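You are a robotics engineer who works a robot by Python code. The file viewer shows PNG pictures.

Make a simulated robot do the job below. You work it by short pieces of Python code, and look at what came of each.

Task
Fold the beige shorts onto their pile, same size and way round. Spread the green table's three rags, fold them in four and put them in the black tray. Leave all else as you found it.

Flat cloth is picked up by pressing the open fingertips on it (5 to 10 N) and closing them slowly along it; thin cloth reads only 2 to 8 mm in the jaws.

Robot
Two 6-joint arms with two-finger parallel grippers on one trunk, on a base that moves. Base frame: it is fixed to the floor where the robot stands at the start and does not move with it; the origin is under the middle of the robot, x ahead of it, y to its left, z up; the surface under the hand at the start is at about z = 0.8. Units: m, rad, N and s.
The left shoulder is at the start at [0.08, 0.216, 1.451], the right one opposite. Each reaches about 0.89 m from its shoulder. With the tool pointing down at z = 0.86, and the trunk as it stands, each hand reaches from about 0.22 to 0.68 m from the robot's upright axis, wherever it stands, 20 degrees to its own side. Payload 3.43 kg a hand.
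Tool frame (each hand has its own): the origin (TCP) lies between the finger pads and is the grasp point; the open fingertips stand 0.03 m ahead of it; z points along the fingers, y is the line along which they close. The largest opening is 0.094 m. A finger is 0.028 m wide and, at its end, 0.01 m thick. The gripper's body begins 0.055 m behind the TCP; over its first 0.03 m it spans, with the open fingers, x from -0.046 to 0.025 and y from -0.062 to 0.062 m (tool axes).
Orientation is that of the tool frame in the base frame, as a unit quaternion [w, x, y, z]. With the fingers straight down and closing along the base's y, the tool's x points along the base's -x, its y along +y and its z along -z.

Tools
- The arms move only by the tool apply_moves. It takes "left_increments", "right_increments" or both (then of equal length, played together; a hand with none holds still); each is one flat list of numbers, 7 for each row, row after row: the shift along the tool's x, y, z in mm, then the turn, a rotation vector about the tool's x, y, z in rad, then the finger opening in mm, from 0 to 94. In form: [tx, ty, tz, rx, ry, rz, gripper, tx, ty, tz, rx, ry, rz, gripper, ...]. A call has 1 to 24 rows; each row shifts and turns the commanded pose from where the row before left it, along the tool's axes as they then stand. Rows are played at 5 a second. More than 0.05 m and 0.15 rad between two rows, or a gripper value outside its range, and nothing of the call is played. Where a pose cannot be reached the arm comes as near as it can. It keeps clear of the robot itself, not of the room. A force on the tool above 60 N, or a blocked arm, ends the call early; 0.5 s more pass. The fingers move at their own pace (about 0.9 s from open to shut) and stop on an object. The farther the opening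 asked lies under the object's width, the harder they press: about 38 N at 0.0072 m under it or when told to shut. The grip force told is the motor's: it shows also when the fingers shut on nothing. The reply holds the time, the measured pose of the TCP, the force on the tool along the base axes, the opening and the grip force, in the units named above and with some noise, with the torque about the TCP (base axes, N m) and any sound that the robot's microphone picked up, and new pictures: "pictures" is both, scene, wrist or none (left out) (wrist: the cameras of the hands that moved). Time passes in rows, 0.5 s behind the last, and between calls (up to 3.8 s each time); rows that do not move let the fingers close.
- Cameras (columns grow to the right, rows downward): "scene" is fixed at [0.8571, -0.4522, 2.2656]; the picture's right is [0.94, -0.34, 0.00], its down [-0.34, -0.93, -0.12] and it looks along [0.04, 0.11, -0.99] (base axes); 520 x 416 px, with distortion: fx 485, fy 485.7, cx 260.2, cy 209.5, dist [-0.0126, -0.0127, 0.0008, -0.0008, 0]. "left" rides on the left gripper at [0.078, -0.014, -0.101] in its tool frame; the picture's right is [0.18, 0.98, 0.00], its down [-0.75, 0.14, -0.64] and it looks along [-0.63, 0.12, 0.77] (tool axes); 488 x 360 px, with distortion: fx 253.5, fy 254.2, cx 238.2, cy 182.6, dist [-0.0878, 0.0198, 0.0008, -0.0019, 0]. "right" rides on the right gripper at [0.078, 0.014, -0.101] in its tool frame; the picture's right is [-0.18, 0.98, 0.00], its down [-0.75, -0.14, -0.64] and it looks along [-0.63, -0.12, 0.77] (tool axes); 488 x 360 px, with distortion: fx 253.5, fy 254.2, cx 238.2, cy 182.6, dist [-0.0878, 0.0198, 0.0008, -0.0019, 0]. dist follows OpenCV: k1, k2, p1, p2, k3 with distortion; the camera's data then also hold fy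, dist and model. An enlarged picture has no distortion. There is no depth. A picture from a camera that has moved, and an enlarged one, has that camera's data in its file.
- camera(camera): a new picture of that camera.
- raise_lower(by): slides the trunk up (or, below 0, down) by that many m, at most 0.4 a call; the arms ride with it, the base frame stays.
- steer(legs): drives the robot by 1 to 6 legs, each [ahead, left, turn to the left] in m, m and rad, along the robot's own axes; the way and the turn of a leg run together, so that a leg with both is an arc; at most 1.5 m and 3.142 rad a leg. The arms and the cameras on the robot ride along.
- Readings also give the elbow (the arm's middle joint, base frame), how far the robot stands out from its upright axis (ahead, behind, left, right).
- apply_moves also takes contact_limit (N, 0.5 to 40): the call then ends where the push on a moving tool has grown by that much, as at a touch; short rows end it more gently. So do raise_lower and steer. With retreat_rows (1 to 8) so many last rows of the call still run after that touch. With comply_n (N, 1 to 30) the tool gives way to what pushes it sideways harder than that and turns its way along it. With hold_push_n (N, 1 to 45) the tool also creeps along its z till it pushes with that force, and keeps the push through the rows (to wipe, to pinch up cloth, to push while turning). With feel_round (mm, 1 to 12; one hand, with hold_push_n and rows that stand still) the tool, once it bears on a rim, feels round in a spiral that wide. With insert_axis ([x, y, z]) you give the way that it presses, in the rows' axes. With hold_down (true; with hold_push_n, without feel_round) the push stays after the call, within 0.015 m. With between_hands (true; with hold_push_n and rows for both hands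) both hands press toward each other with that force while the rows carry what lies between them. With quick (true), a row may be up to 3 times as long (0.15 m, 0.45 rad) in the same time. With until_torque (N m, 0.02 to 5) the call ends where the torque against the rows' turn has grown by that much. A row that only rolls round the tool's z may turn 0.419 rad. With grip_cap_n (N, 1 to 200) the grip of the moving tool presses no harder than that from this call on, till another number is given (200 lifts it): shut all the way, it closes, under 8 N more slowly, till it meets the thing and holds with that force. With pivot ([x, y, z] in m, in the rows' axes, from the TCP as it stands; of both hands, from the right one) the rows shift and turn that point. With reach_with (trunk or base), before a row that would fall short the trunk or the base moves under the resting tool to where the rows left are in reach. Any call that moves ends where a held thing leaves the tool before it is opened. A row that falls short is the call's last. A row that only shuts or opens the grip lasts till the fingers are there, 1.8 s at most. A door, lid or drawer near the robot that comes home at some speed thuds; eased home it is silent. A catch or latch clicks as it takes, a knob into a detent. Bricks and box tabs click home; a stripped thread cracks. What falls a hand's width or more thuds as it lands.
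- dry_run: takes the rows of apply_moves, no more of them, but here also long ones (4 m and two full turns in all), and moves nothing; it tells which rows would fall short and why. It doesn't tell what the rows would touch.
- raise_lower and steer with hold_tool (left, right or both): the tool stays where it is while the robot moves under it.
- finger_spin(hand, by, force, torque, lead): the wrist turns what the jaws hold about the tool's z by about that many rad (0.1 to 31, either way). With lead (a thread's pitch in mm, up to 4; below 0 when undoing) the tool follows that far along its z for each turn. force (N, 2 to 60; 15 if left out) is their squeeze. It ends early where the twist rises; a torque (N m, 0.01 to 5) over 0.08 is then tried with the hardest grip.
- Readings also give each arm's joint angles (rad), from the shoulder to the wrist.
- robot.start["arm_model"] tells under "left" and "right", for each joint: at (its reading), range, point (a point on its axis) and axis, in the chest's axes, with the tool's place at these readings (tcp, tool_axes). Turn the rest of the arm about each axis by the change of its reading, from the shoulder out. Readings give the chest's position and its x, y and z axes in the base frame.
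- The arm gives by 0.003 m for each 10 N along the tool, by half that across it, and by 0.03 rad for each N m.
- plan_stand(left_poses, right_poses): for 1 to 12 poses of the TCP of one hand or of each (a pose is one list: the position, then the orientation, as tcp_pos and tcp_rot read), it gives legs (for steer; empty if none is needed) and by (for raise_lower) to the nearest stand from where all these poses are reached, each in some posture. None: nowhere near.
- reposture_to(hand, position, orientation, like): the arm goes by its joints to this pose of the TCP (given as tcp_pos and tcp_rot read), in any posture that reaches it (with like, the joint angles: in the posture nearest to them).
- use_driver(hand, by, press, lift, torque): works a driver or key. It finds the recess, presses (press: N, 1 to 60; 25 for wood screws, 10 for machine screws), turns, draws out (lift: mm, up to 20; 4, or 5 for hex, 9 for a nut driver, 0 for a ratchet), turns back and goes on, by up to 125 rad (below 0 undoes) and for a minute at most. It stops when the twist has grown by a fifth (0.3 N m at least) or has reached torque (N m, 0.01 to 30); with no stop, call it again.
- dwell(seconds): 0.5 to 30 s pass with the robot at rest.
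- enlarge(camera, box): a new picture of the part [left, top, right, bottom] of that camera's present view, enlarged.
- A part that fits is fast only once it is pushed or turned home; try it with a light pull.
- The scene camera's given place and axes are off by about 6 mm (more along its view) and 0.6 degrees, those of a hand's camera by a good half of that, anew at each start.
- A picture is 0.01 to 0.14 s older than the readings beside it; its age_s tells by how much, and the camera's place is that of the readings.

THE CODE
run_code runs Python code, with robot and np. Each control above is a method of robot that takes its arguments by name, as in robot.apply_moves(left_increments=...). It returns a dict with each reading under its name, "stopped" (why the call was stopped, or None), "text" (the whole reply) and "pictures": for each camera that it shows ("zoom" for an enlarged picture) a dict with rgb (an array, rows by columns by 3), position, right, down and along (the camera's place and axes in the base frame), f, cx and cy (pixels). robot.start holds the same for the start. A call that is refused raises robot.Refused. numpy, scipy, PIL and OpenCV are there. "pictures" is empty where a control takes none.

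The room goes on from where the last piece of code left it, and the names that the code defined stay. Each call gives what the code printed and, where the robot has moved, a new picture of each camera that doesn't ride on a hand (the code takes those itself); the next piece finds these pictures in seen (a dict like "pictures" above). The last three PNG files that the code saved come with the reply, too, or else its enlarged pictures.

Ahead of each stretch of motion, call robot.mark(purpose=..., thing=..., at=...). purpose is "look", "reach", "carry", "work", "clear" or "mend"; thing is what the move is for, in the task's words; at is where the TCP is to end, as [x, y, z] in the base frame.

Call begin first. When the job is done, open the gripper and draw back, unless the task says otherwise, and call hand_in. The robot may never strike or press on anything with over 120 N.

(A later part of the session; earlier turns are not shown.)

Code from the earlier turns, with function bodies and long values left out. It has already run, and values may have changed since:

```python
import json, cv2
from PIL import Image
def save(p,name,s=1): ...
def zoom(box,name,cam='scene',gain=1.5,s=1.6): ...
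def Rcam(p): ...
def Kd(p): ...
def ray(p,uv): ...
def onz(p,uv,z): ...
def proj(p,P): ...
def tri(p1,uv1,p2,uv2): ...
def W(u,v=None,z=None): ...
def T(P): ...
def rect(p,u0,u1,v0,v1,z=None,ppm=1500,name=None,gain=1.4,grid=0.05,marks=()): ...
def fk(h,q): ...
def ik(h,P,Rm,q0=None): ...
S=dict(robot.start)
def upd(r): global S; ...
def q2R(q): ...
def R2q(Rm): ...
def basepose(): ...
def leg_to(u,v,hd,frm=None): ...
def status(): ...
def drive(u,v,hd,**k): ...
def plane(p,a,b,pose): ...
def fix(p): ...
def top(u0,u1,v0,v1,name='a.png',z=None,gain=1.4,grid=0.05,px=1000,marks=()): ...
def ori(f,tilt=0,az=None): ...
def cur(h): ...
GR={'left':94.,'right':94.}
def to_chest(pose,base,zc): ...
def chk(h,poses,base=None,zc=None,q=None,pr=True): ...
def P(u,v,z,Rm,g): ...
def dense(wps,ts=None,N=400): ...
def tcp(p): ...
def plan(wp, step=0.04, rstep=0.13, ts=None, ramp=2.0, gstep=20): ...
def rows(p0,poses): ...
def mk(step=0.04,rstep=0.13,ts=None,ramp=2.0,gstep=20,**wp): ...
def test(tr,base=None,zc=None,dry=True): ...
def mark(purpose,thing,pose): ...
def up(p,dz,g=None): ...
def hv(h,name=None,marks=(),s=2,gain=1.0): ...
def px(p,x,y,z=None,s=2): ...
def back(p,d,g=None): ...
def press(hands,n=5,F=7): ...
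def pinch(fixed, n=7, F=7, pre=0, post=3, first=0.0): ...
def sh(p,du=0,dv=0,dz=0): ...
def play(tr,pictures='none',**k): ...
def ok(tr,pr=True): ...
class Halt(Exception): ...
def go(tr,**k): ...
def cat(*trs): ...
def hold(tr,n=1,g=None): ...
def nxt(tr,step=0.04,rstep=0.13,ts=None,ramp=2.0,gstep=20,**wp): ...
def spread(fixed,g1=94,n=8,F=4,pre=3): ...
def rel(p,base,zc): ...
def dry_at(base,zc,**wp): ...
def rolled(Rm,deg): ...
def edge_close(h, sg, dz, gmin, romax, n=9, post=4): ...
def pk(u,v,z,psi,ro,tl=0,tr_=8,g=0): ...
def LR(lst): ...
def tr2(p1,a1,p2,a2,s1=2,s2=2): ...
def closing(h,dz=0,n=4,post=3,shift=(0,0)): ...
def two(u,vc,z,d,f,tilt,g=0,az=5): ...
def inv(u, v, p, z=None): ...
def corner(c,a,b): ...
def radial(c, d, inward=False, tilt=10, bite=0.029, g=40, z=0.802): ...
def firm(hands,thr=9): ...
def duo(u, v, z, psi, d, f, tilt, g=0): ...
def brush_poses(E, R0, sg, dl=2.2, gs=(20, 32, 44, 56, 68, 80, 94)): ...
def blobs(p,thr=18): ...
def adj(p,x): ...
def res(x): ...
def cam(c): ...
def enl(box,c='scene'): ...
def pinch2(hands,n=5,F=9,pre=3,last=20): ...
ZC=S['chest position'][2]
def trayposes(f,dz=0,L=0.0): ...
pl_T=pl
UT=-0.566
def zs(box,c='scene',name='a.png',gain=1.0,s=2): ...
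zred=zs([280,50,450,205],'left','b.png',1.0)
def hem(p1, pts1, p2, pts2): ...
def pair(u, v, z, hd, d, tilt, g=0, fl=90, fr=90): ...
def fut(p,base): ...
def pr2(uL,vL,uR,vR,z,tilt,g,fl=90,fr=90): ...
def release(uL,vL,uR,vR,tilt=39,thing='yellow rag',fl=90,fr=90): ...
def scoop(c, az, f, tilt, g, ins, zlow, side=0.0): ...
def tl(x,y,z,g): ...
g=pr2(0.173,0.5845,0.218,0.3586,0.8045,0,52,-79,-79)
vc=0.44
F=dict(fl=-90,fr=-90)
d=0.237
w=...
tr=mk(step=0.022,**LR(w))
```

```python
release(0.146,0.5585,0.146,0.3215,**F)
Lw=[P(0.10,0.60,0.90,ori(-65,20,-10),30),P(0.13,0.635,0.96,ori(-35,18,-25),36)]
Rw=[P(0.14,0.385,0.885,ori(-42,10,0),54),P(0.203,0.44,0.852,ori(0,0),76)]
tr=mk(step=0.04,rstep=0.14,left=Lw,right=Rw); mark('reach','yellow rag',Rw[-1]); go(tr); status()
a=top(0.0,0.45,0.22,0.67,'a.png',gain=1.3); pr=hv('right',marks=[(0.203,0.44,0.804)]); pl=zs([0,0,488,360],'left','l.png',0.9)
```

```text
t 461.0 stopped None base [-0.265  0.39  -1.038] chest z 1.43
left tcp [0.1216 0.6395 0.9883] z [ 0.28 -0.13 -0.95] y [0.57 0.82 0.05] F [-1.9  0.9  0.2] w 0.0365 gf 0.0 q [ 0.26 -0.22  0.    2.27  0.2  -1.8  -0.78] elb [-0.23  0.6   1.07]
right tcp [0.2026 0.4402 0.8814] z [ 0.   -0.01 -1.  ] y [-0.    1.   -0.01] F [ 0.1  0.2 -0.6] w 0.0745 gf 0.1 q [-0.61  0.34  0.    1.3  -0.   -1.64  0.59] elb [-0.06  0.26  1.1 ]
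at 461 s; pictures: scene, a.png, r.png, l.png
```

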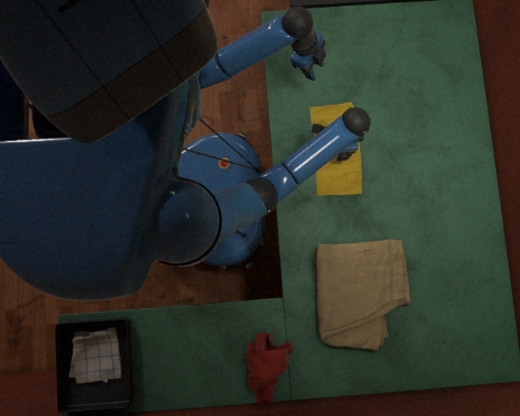

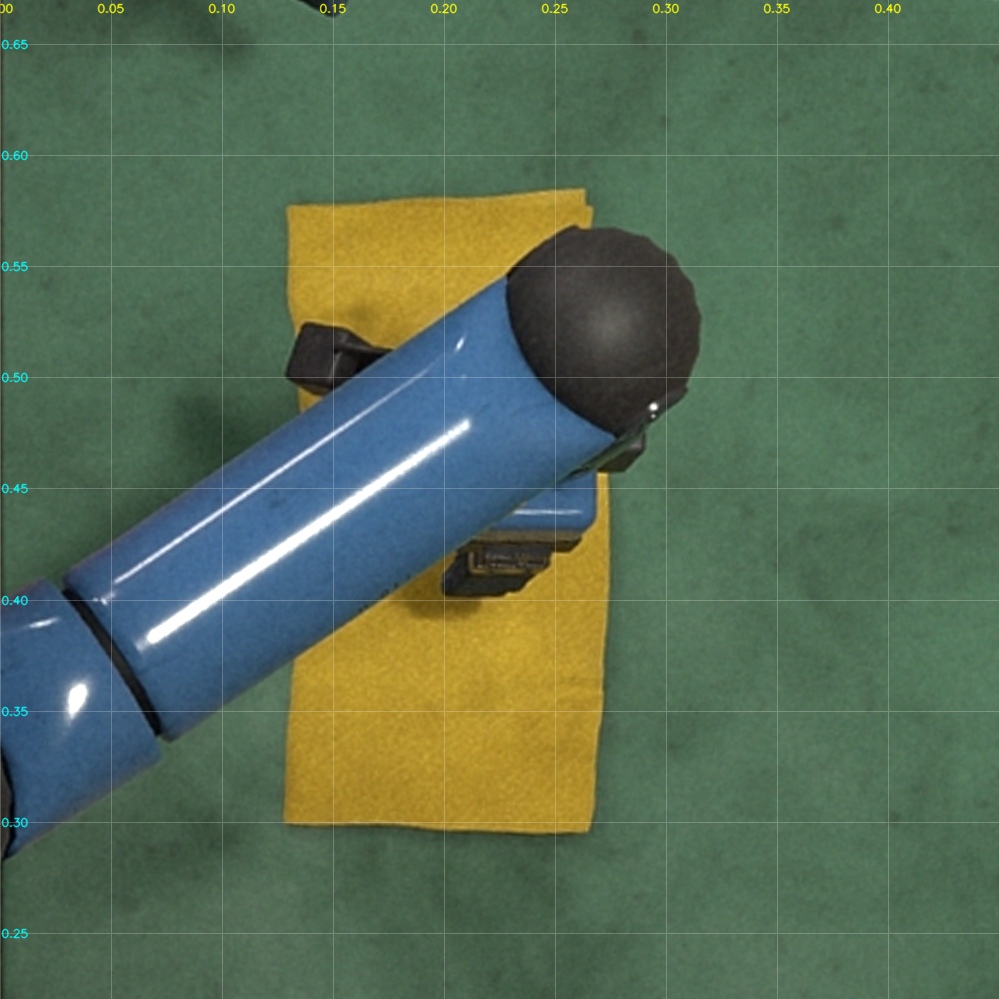

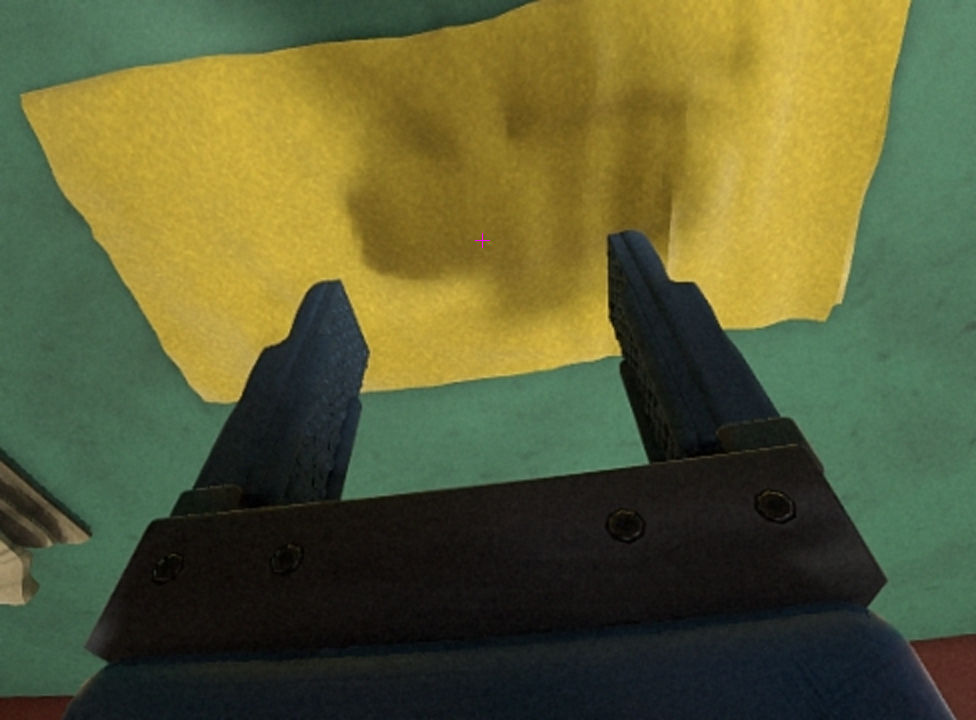

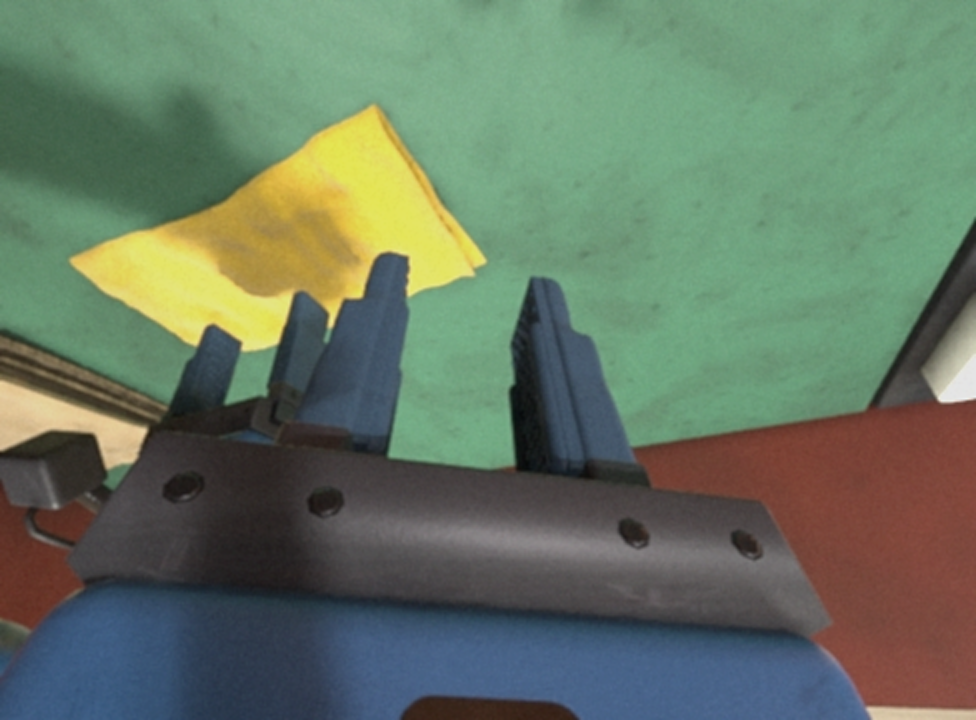

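```python
c4=[px(pr,*q,z=0.804) for q in [(21,96),(205,402),(825,321),(843,302),(490,377),(430,34)]]; print(c4)
g0=P(0.202,0.439,0.806,ori(0,0),76)
mark('reach','yellow rag',g0); go(mk(step=0.025,right=[g0]))
mark('work','yellow rag',up(g0,-0.003))
def squeeze(h,g1,n,F=9,pre=0):
    g0=GR[h]; rw=[0,0,0,0,0,0,g0]*pre
    for g in np.linspace(g0,g1,n+1)[1:]: rw+=[0,0,0,0,0,0,float(g)]
    GR[h]=float(g1); r=upd(robot.apply_moves(**{h+'_increments':rw},hold_push_n=F,pictures='none'))
    print(r['stopped'],S[h+'_gripper_width'],S[h+'_finger_force'],cur(h)[0].round(4),S[h+'_ft_force'],S['time_s'])
squeeze('right',32,10,pre=4)
top(0.0,0.45,0.22,0.67,'a.png',gain=1.3); pr=hv('right'); pl=zs([20,40,260,200],'left','l.png',0.9)
```

```text
[array([0.1246, 0.3033, 0.804 ]), array([0.2607, 0.295 , 0.804 ]), array([0.2622, 0.5762, 0.804 ]), array([0.2534, 0.5816, 0.804 ]), array([0.2684, 0.4318, 0.804 ]), array([0.1357, 0.4363, 0.804 ])]
None 0.0313 0.4 [0.203  0.4394 0.8021] [0.0, 1.6, 6.9] 465.5
at 466 s; pictures: scene, a.png, r.png, l.png
```

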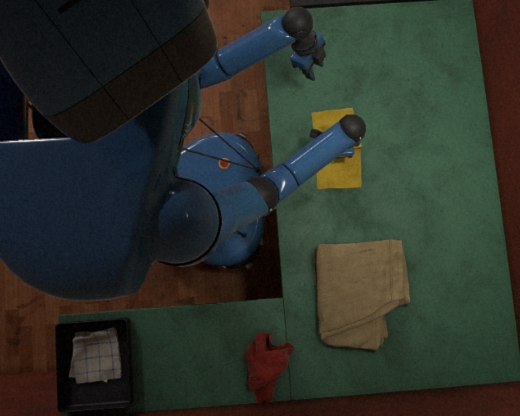

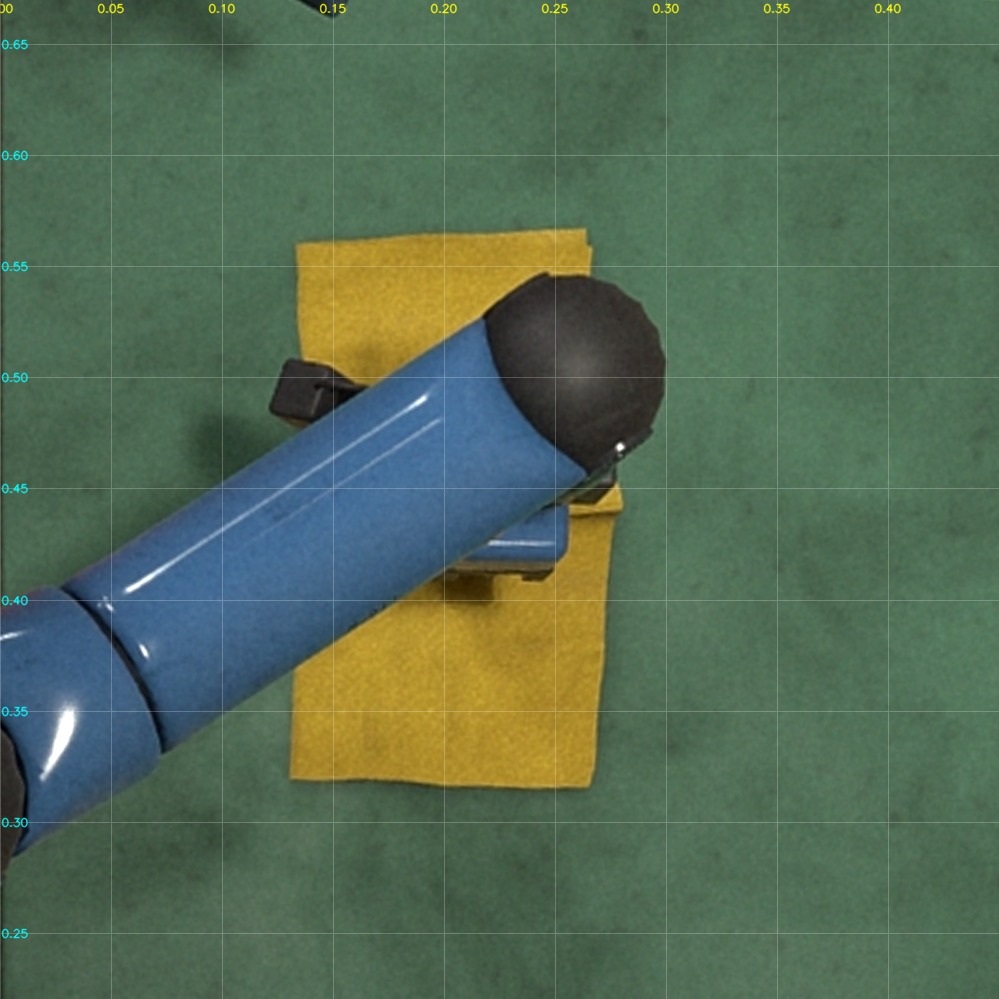

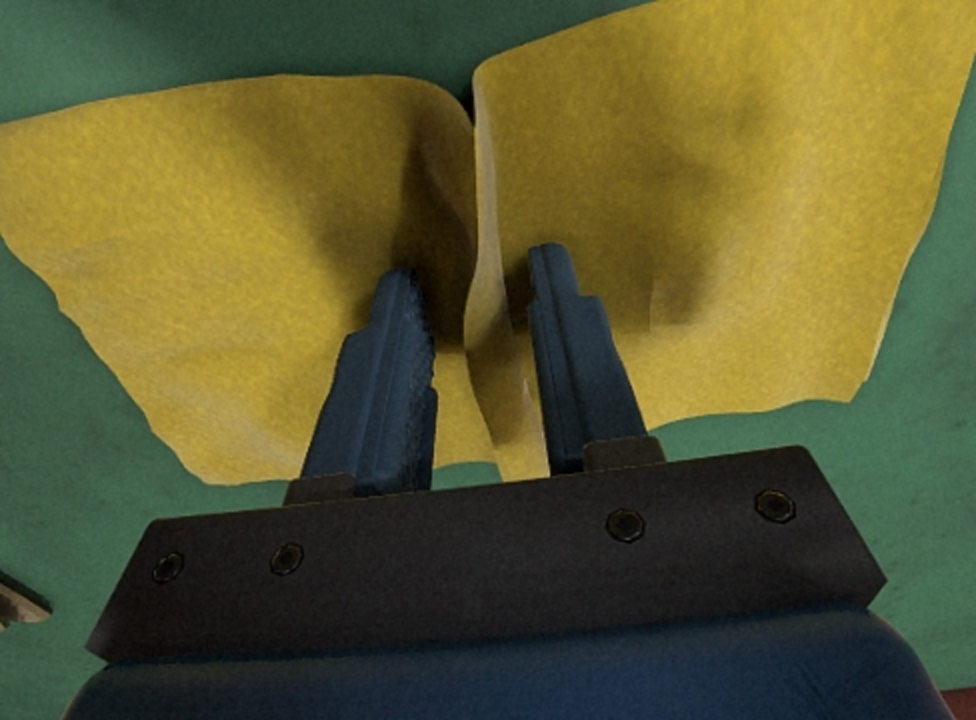

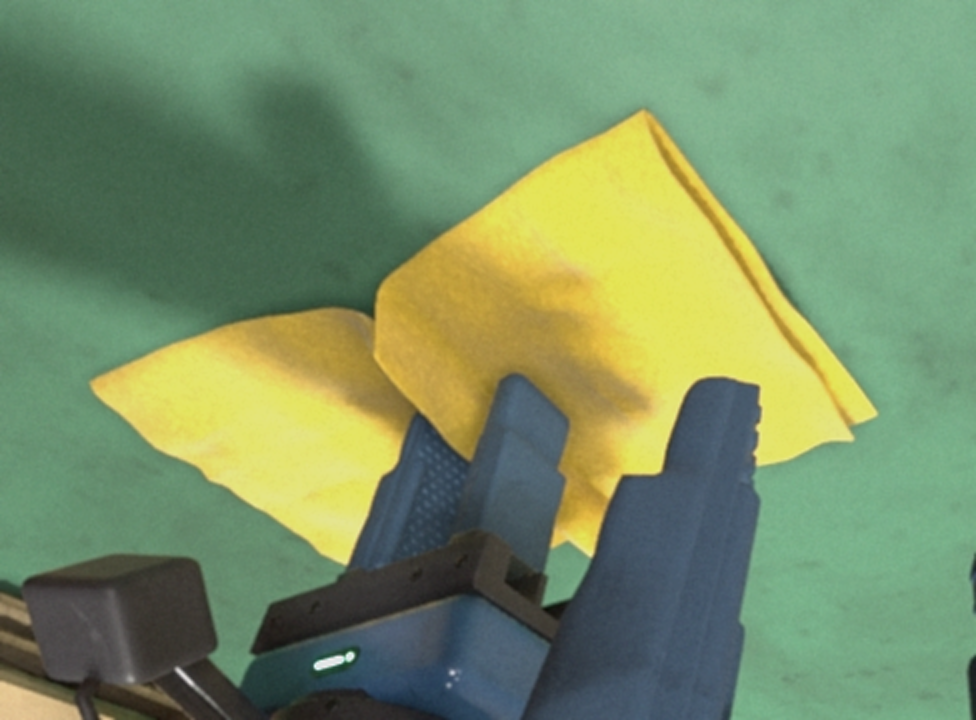

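```python
pinch2(['right'],n=5,F=9,pre=1,last=14); firm(['right'])
top(0.0,0.45,0.22,0.67,'a.png',gain=1.3); pr=hv('right'); pl=zs([20,40,260,200],'left','l.png',0.9)
```

```text
>> None {'right': (0.0032, 38.2, [0.2034, 0.4395, 0.8021], [0.3, -0.4, 8.9])} 468.3
at 468 s; pictures: scene, a.png, r.png, l.png
```

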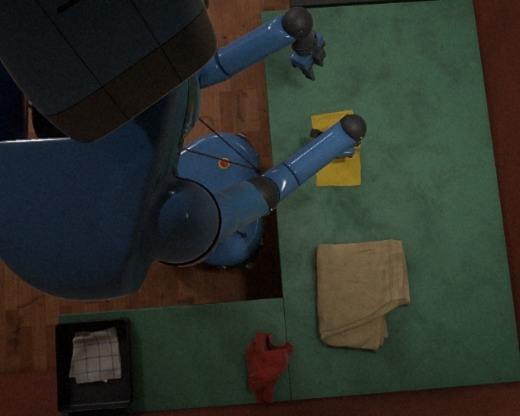

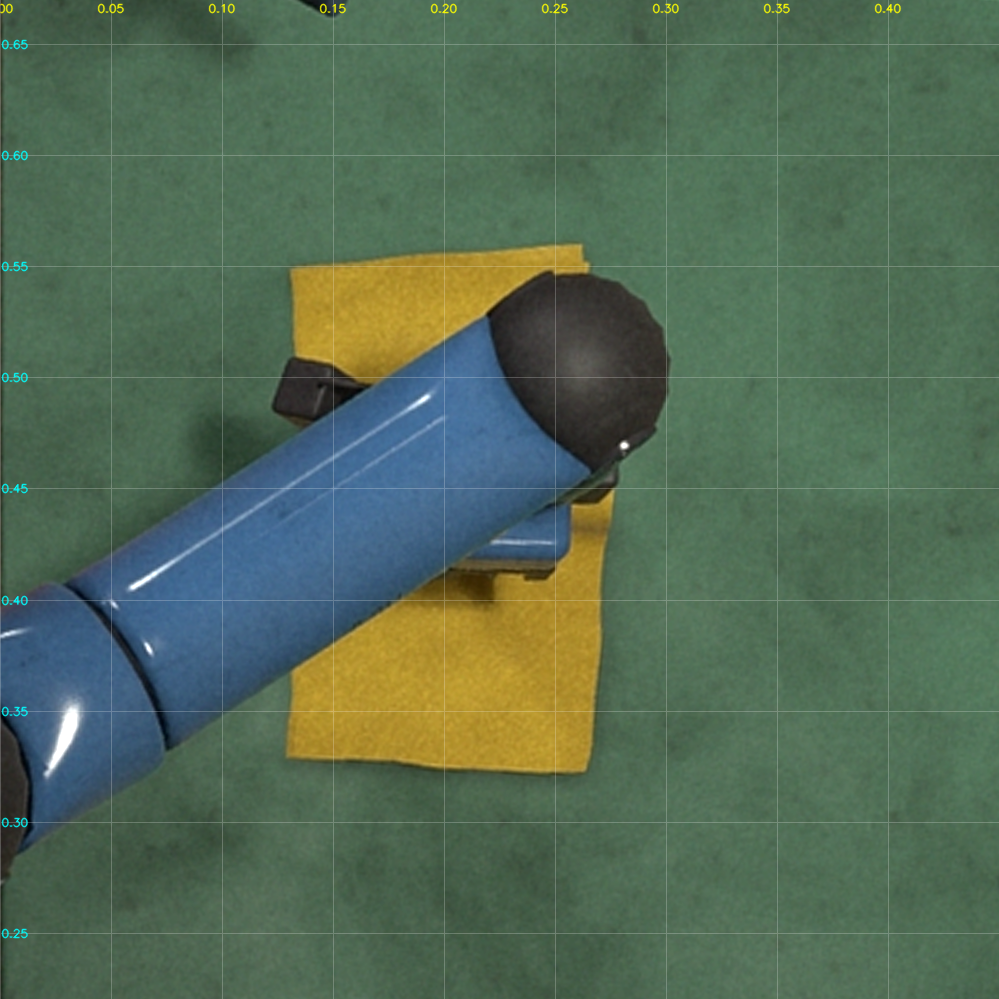

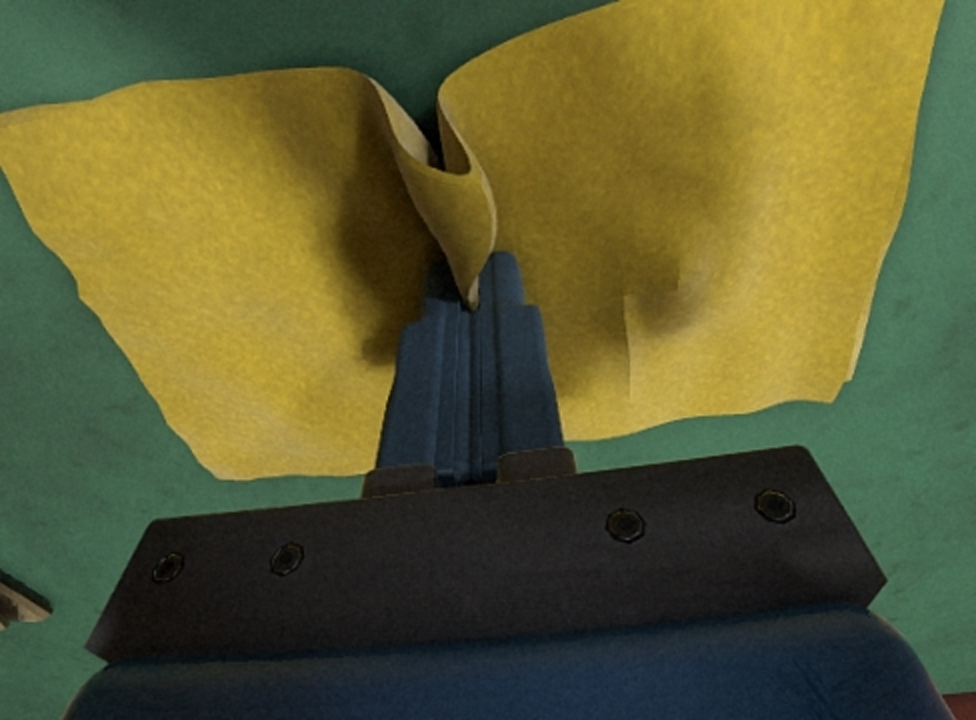

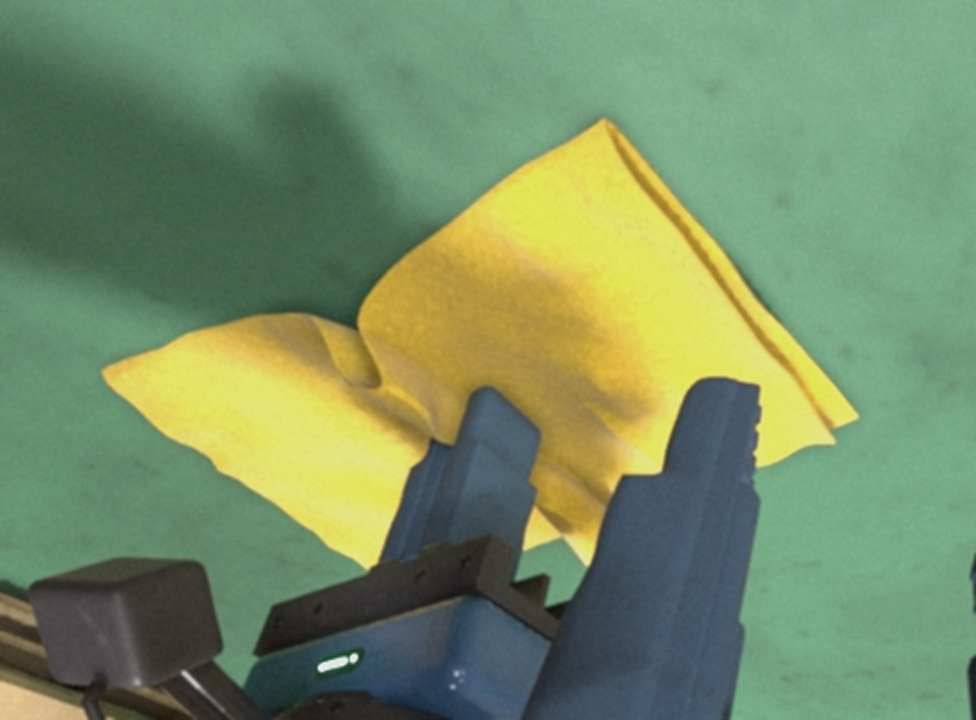

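```python
print('A',tr2(pl_T,(599,254),zred,(246,256)))
for q in [(722,140),(733,147),(733,170)]: print('B',q,tr2(pl_T,q,zred,(829,254)))
print('fold',tr2(pl_T,(735,222),zred,(718,417)),tr2(pl_T,(825,187),zred,(752,475)),tr2(pl_T,(795,232),zred,(753,510)),tr2(pl_T,(805,164),zred,(758,366)))
rs=zs([235,325,305,410],gain=2.0)
im=cv2.resize(pl_T['rgb'][55:180,285:425],None,fx=6,fy=6,interpolation=cv2.INTER_CUBIC); Image.fromarray(im).save('b.png')
```

```text
A (array([-0.131 , -0.1536,  0.8224]), np.float64(0.0003))
B (722, 140) (array([-0.0447, -0.1002,  0.8204]), np.float64(0.0242))
B (733, 147) (array([-0.041 , -0.1027,  0.8208]), np.float64(0.017))
B (733, 170) (array([-0.0474, -0.1038,  0.8322]), np.float64(0.0082))
fold (array([-0.0481, -0.1317,  0.8458]), np.float64(0.0086)) (array([ 0.0178, -0.1538,  0.8102]), np.float64(0.0018)) (array([-0.0141, -0.1481,  0.8448]), np.float64(0.0001)) (array([ 0.0039, -0.1363,  0.8011]), np.float64(0.0031))
at 468 s; pictures: a.png, b.png
```

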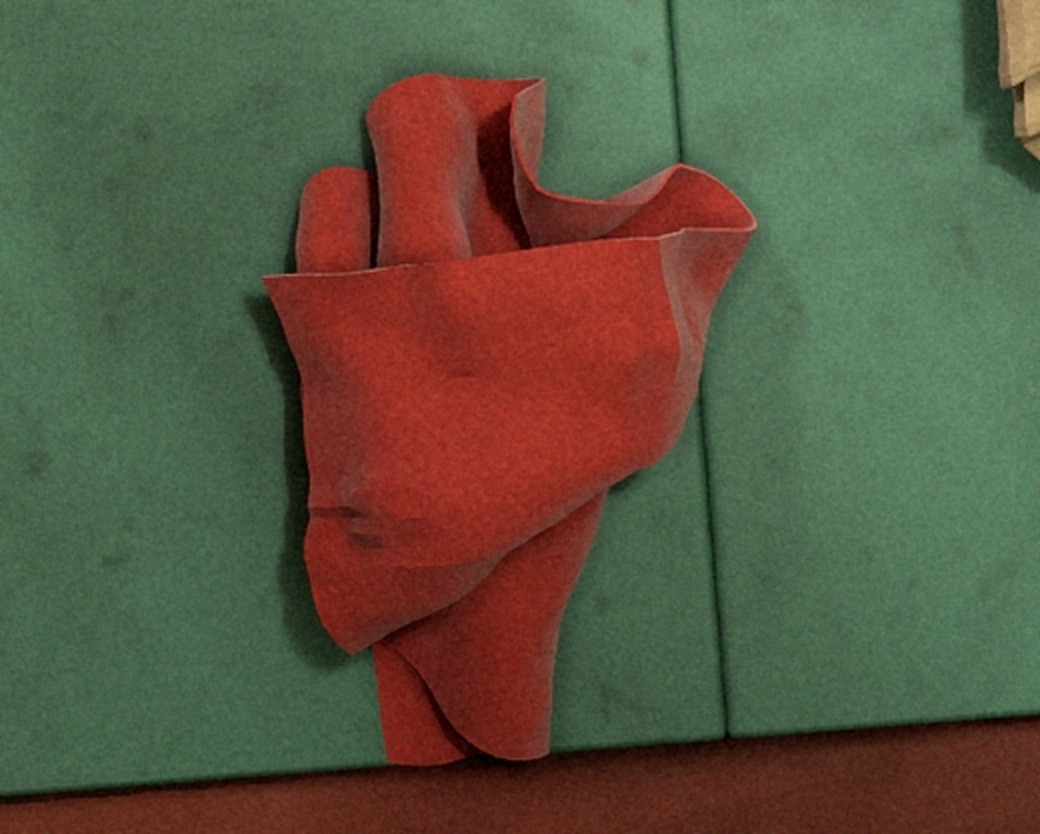

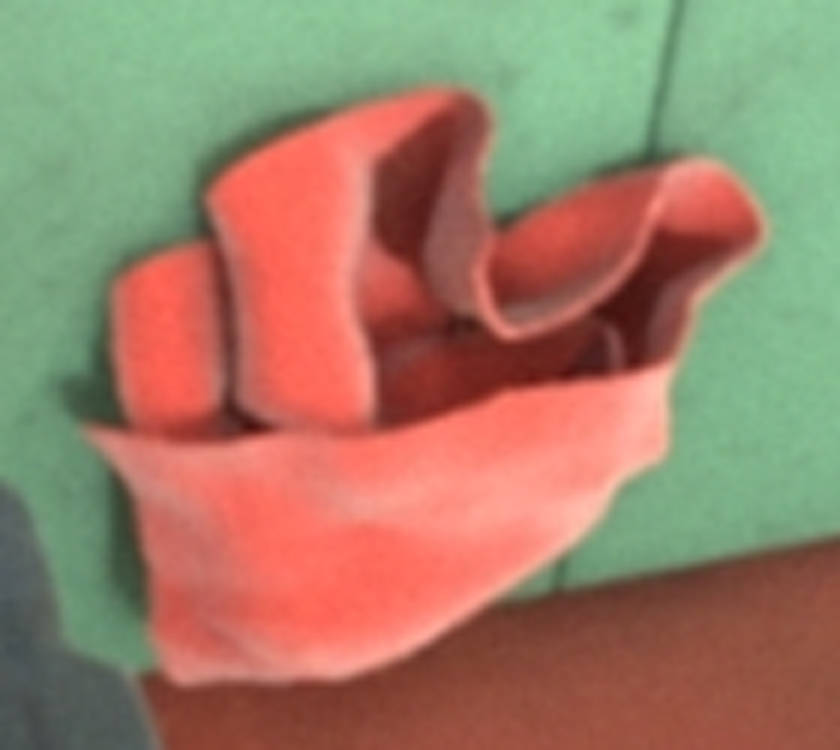

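```python
BT2=(-0.32,0.33,-90); pT=P(UT,-0.175,1.016,ori(0,22,-90),0); pc=rel(pT,BT2,ZC); print(pc[0])
w=[P(0.204,0.439,0.88,ori(0,0),0),P(0.208,0.425,0.965,ori(8,6,0),0),P(0.225,0.30,1.005,ori(50,16,0),0),pc]
tr=mk(step=0.03,rstep=0.12,right=w); test(tr)
mark('carry','yellow rag',pT); go(tr); status()
a=zs([300,150,420,290],gain=1.8); pr=hv('right',gain=1.3)
```

```text
[0.23546925 0.1353311  1.016     ]
right 19 rows; ik err 0.0000 margin 0.06 dq 0.19 elbow z 1.07 bad [] q [ 0.09  0.07  2.15  0.03 -1.84 -1.65]
every row is in reach
t 472.9 stopped None base [-0.265  0.39  -1.038] chest z 1.43
left tcp [0.1219 0.6395 0.9879] z [ 0.28 -0.13 -0.95] y [0.57 0.82 0.05] F [-1.4  1.6  0.5] w 0.0365 gf 0.0 q [ 0.26 -0.22  0.    2.27  0.2  -1.8  -0.78] elb [-0.23  0.6   1.07]
right tcp [0.2239 0.1344 1.0384] z [ 0.37 -0.01 -0.93] y [-0.93  0.02 -0.37] F [ 1.7 -0.1 -1.6] w 0.0032 gf 38.5 q [ 0.1   0.08  0.    2.13  0.04 -1.83 -1.65] elb [-0.13  0.17  1.07]
at 474 s; pictures: scene, a.png, r.png
```

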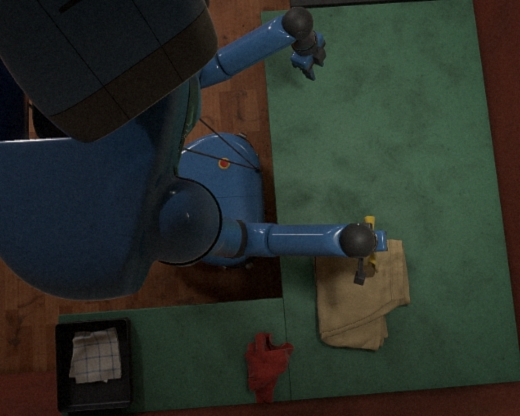

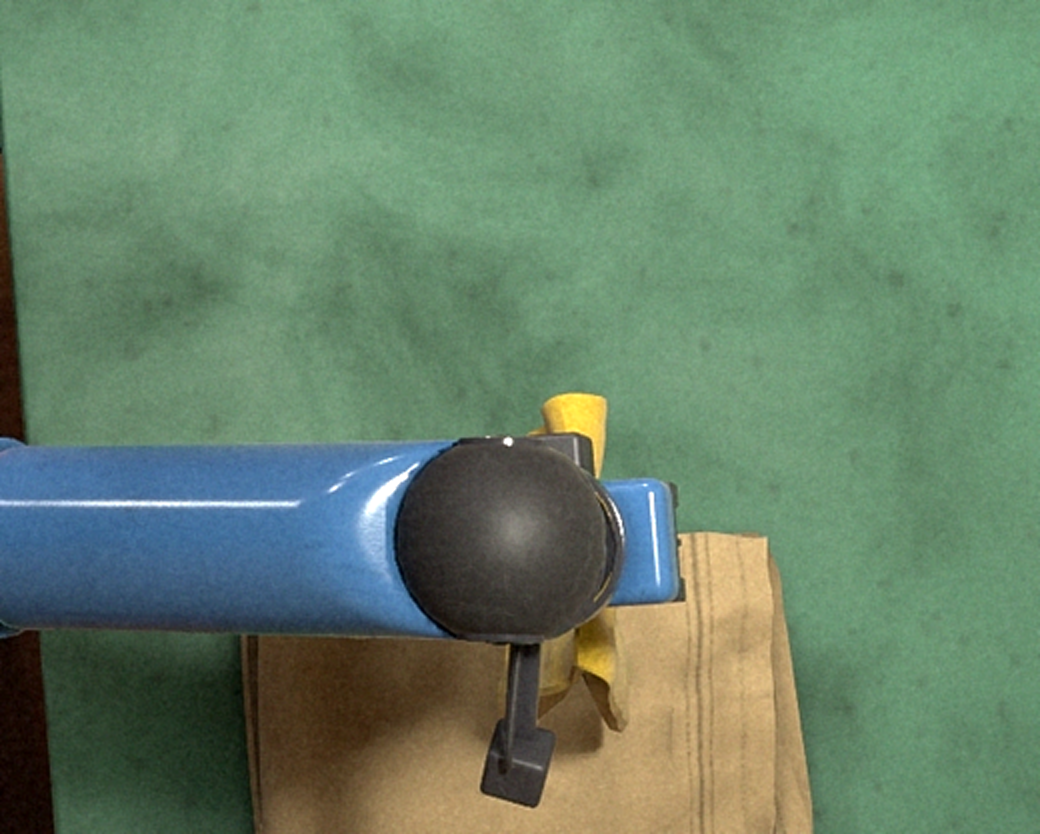

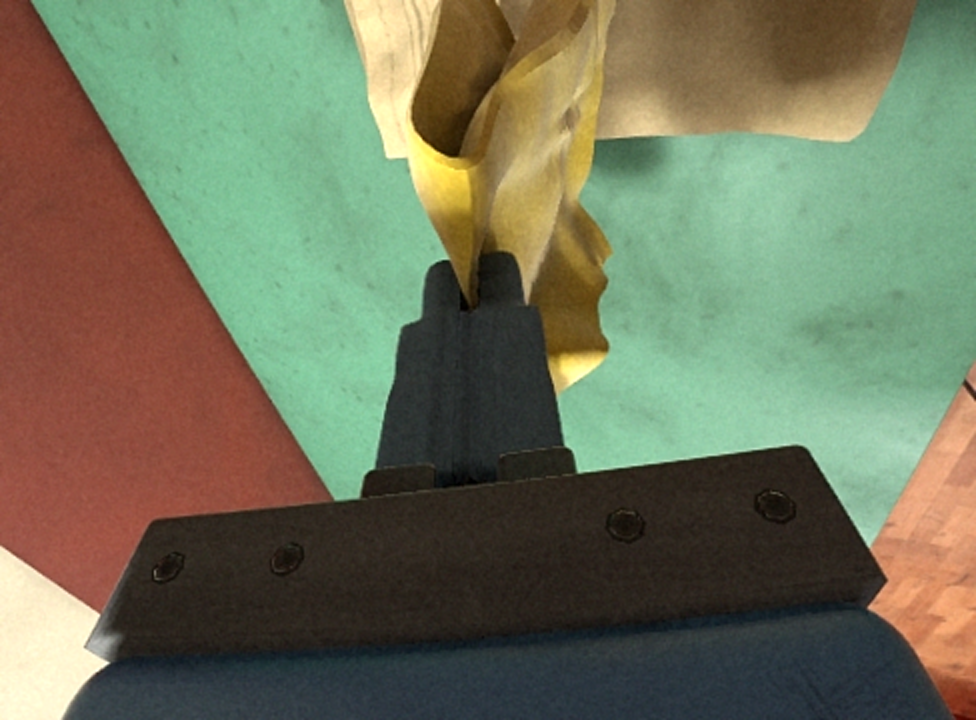

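```python
r=drive(*BT2); print(r['stopped']); status()
a=zs([45,315,145,410],gain=2.0); pr=hv('right',gain=1.4); pl=zs([0,0,488,360],'left','l.png',1.0)
```

```text
None
t 477.9 stopped None base [ -0.321   0.333 -89.846] chest z 1.43
left tcp [-0.0667 -0.0535  0.988 ] z [-0.13 -0.28 -0.95] y [ 0.83 -0.55  0.05] F [ 1.1  0.8 -1.6] w 0.0365 gf 0.0 q [ 0.26 -0.22  0.    2.27  0.2  -1.8  -0.78] elb [-0.12  0.29  1.07]
right tcp [-0.5693 -0.166   1.0391] z [ 0.   -0.37 -0.93] y [-0.    0.93 -0.37] F [2.8 0.8 0.1] w 0.0032 gf 38.0 q [ 0.1   0.07  0.    2.13  0.04 -1.83 -1.65] elb [-0.54  0.19  1.07]
at 479 s; pictures: scene, a.png, r.png, l.png
```

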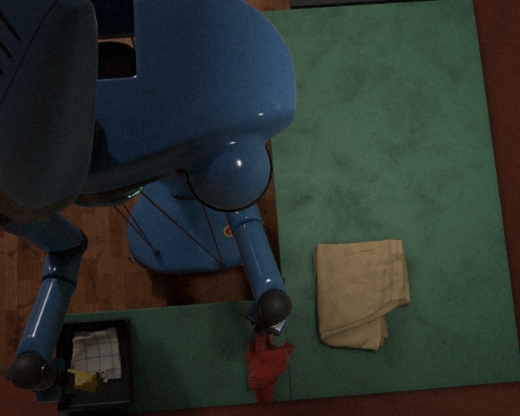

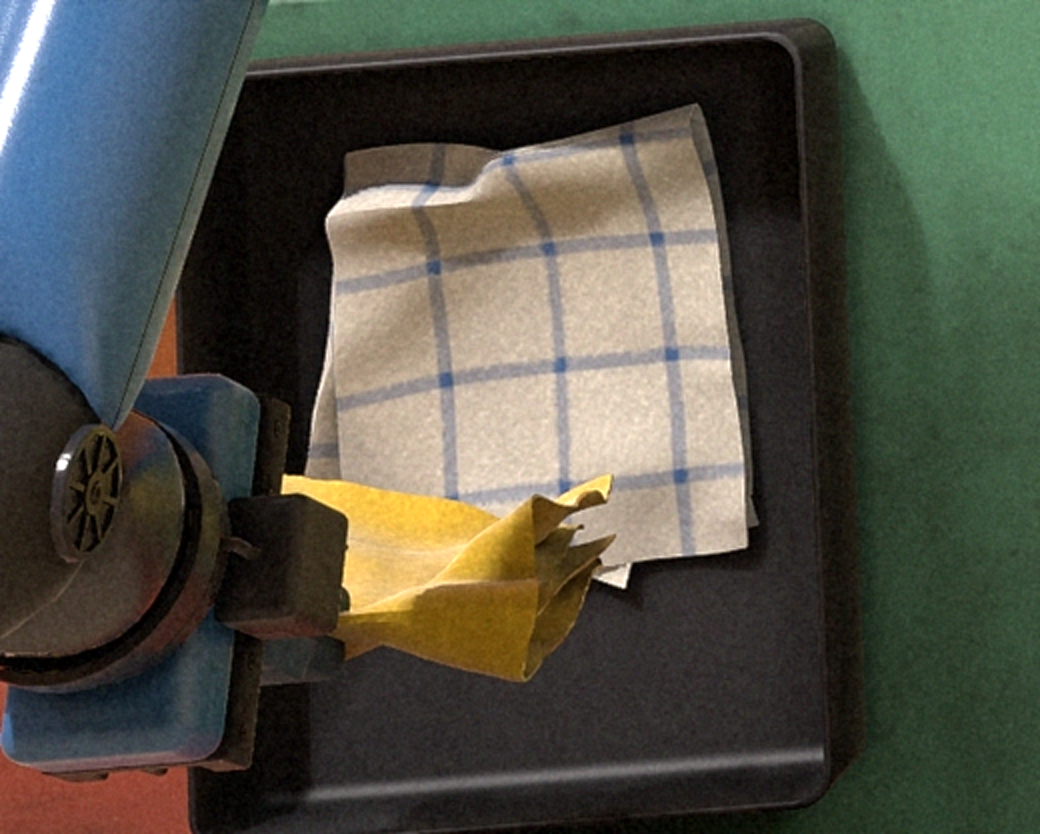

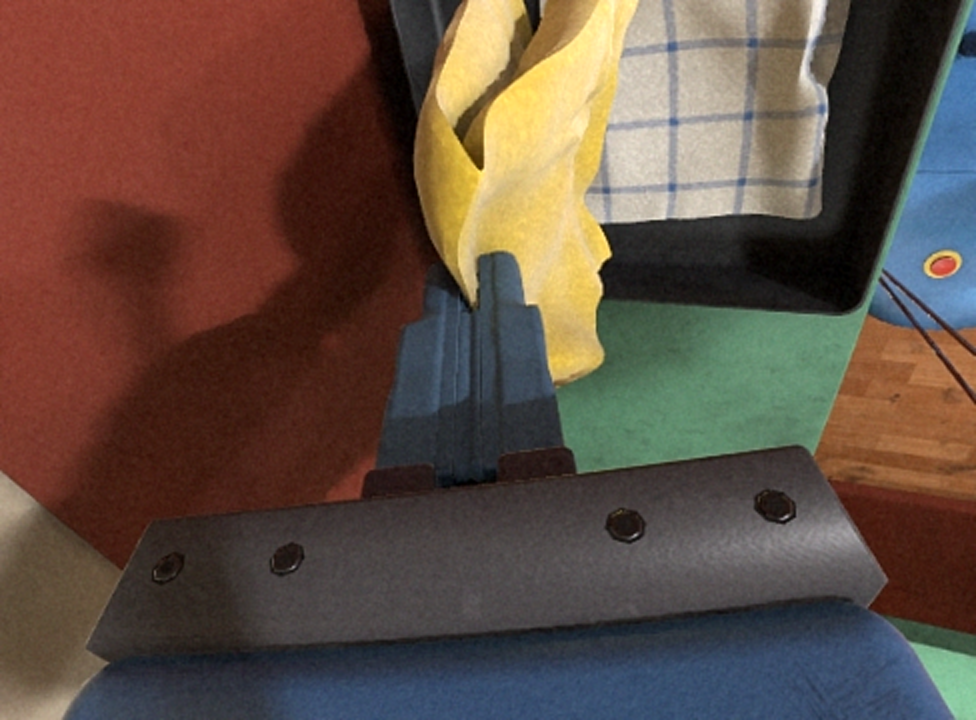

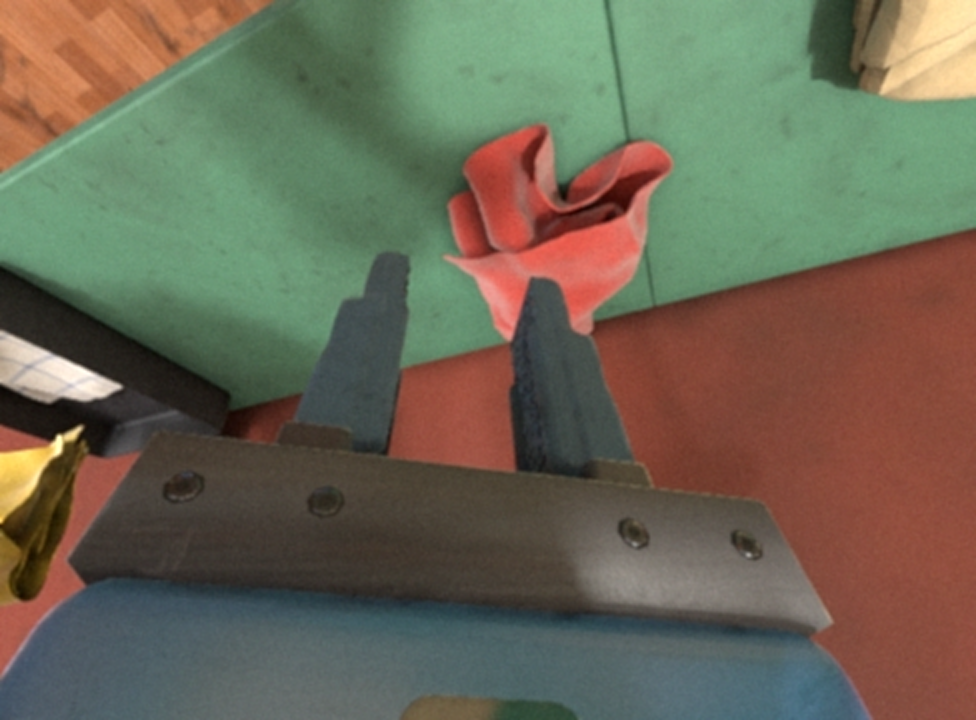

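```python
print(cur('right')[0])
print('front corner',tr2(pr,(611,253),pl,(82,426)),tr2(a,(612,477),pl,(82,426)),tr2(a,(612,477),pr,(611,253)))
print('ridge end',tr2(a,(528,680),pl,(14,602)))
print('white corner',px(pr,820,216,0.812),'rim',px(pr,700,306,0.845),px(pr,905,170,0.845))
zr=zs([190,0,330,200],'right','r.png',1.5); zl=zs([0,150,120,310],'left','l.png',1.2); zred2=zs([205,50,355,180],'left','b.png',1.0); pl_T2=pl
```

```text
[-0.56921199 -0.17706987  1.01123618]
front corner (array([-0.5128, -0.1664,  0.8731]), np.float64(0.0001)) (array([-0.51  , -0.1587,  0.8747]), np.float64(0.0117)) (array([-0.5131, -0.1601,  0.8726]), np.float64(0.0127))
ridge end (array([-0.4938, -0.176 ,  1.02  ]), np.float64(0.0097))
white corner [-0.508  -0.0587  0.812 ] rim [-0.4634 -0.1183  0.845 ] [-0.5469 -0.0345  0.845 ]
at 479 s; pictures: r.png, l.png, b.png
```

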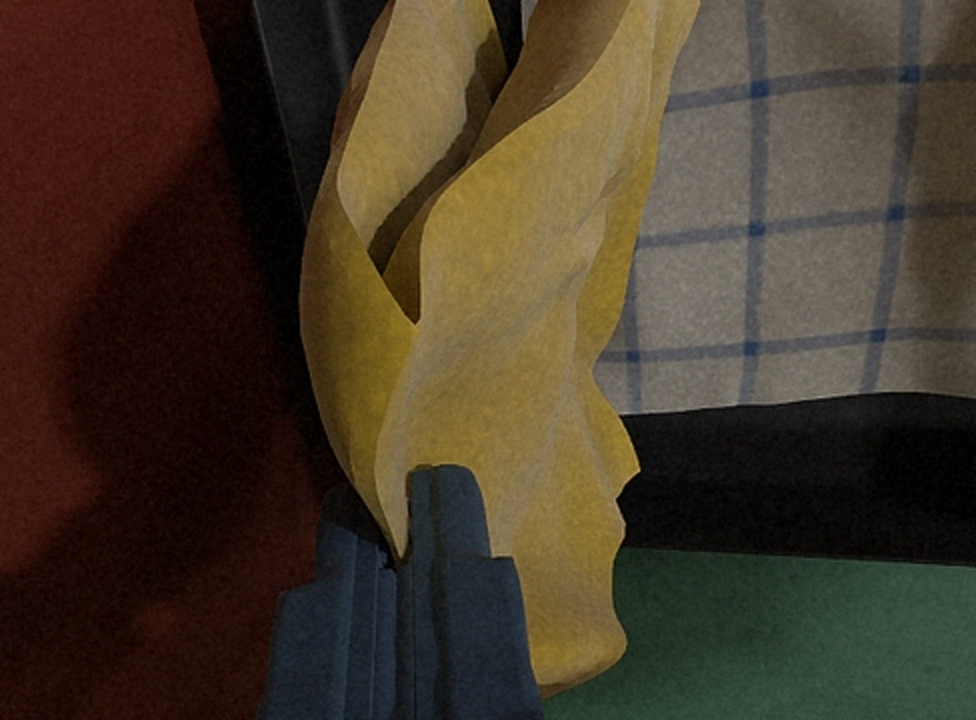

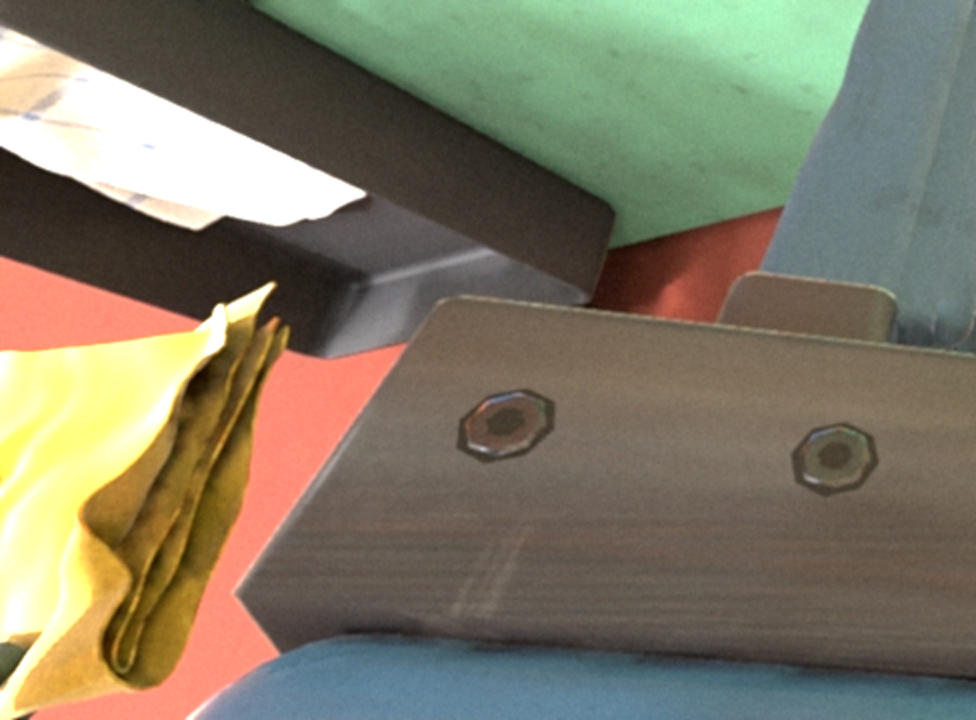

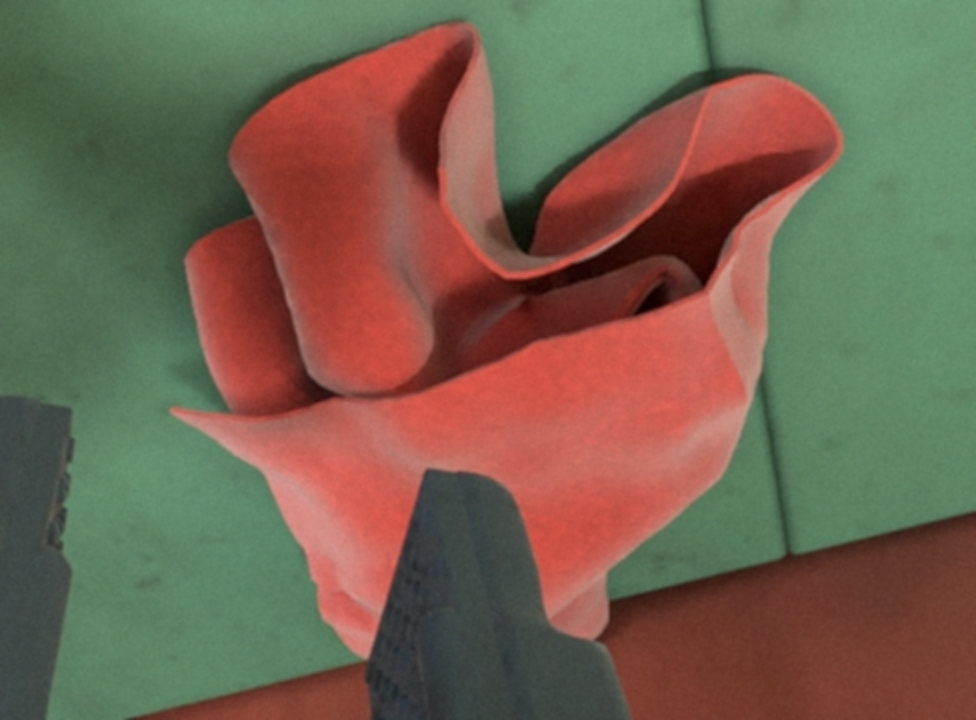

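```python
U2=-0.563
w=[P(U2,-0.225,0.99,ori(0,23,-90),0),P(U2,-0.243,0.951,ori(0,25,-90),0),P(U2,-0.232,0.931,ori(0,26,-90),0),P(U2,-0.20,0.914,ori(0,27,-90),0),P(U2,-0.163,0.889,ori(0,29,-90),0)]
tr=mk(step=0.018,right=w); test(tr)
mark('carry','yellow rag',P(U2,-0.108,0.83,ori(0,32,-90),0)); go(tr); status()
a=zs([45,315,145,410],gain=2.0); pr=hv('right',gain=1.4); zl=zs([0,130,130,260],'left','l.png',1.1)
```

```text
right 13 rows; ik err 0.0000 margin 0.19 dq 0.07 elbow z 1.07 bad [] q [ 0.09 -0.14  1.92  0.05 -1.27 -1.66]
every row is in reach
t 481.6 stopped None base [ -0.321   0.333 -89.846] chest z 1.43
left tcp [-0.0668 -0.054   0.9879] z [-0.13 -0.28 -0.95] y [ 0.83 -0.55  0.05] F [ 1.1  0.8 -1.5] w 0.0365 gf 0.0 q [ 0.26 -0.22  0.    2.27  0.2  -1.8  -0.78] elb [-0.12  0.29  1.07]
right tcp [-0.5632 -0.1488  0.9154] z [ 0.   -0.48 -0.88] y [-0.    0.88 -0.48] F [ 0.1  0.5 -1.2] w 0.0032 gf 37.6 q [ 0.09 -0.15  0.    1.93  0.04 -1.27 -1.66] elb [-0.54  0.27  1.07]
at 482 s; pictures: scene, a.png, r.png, l.png
```

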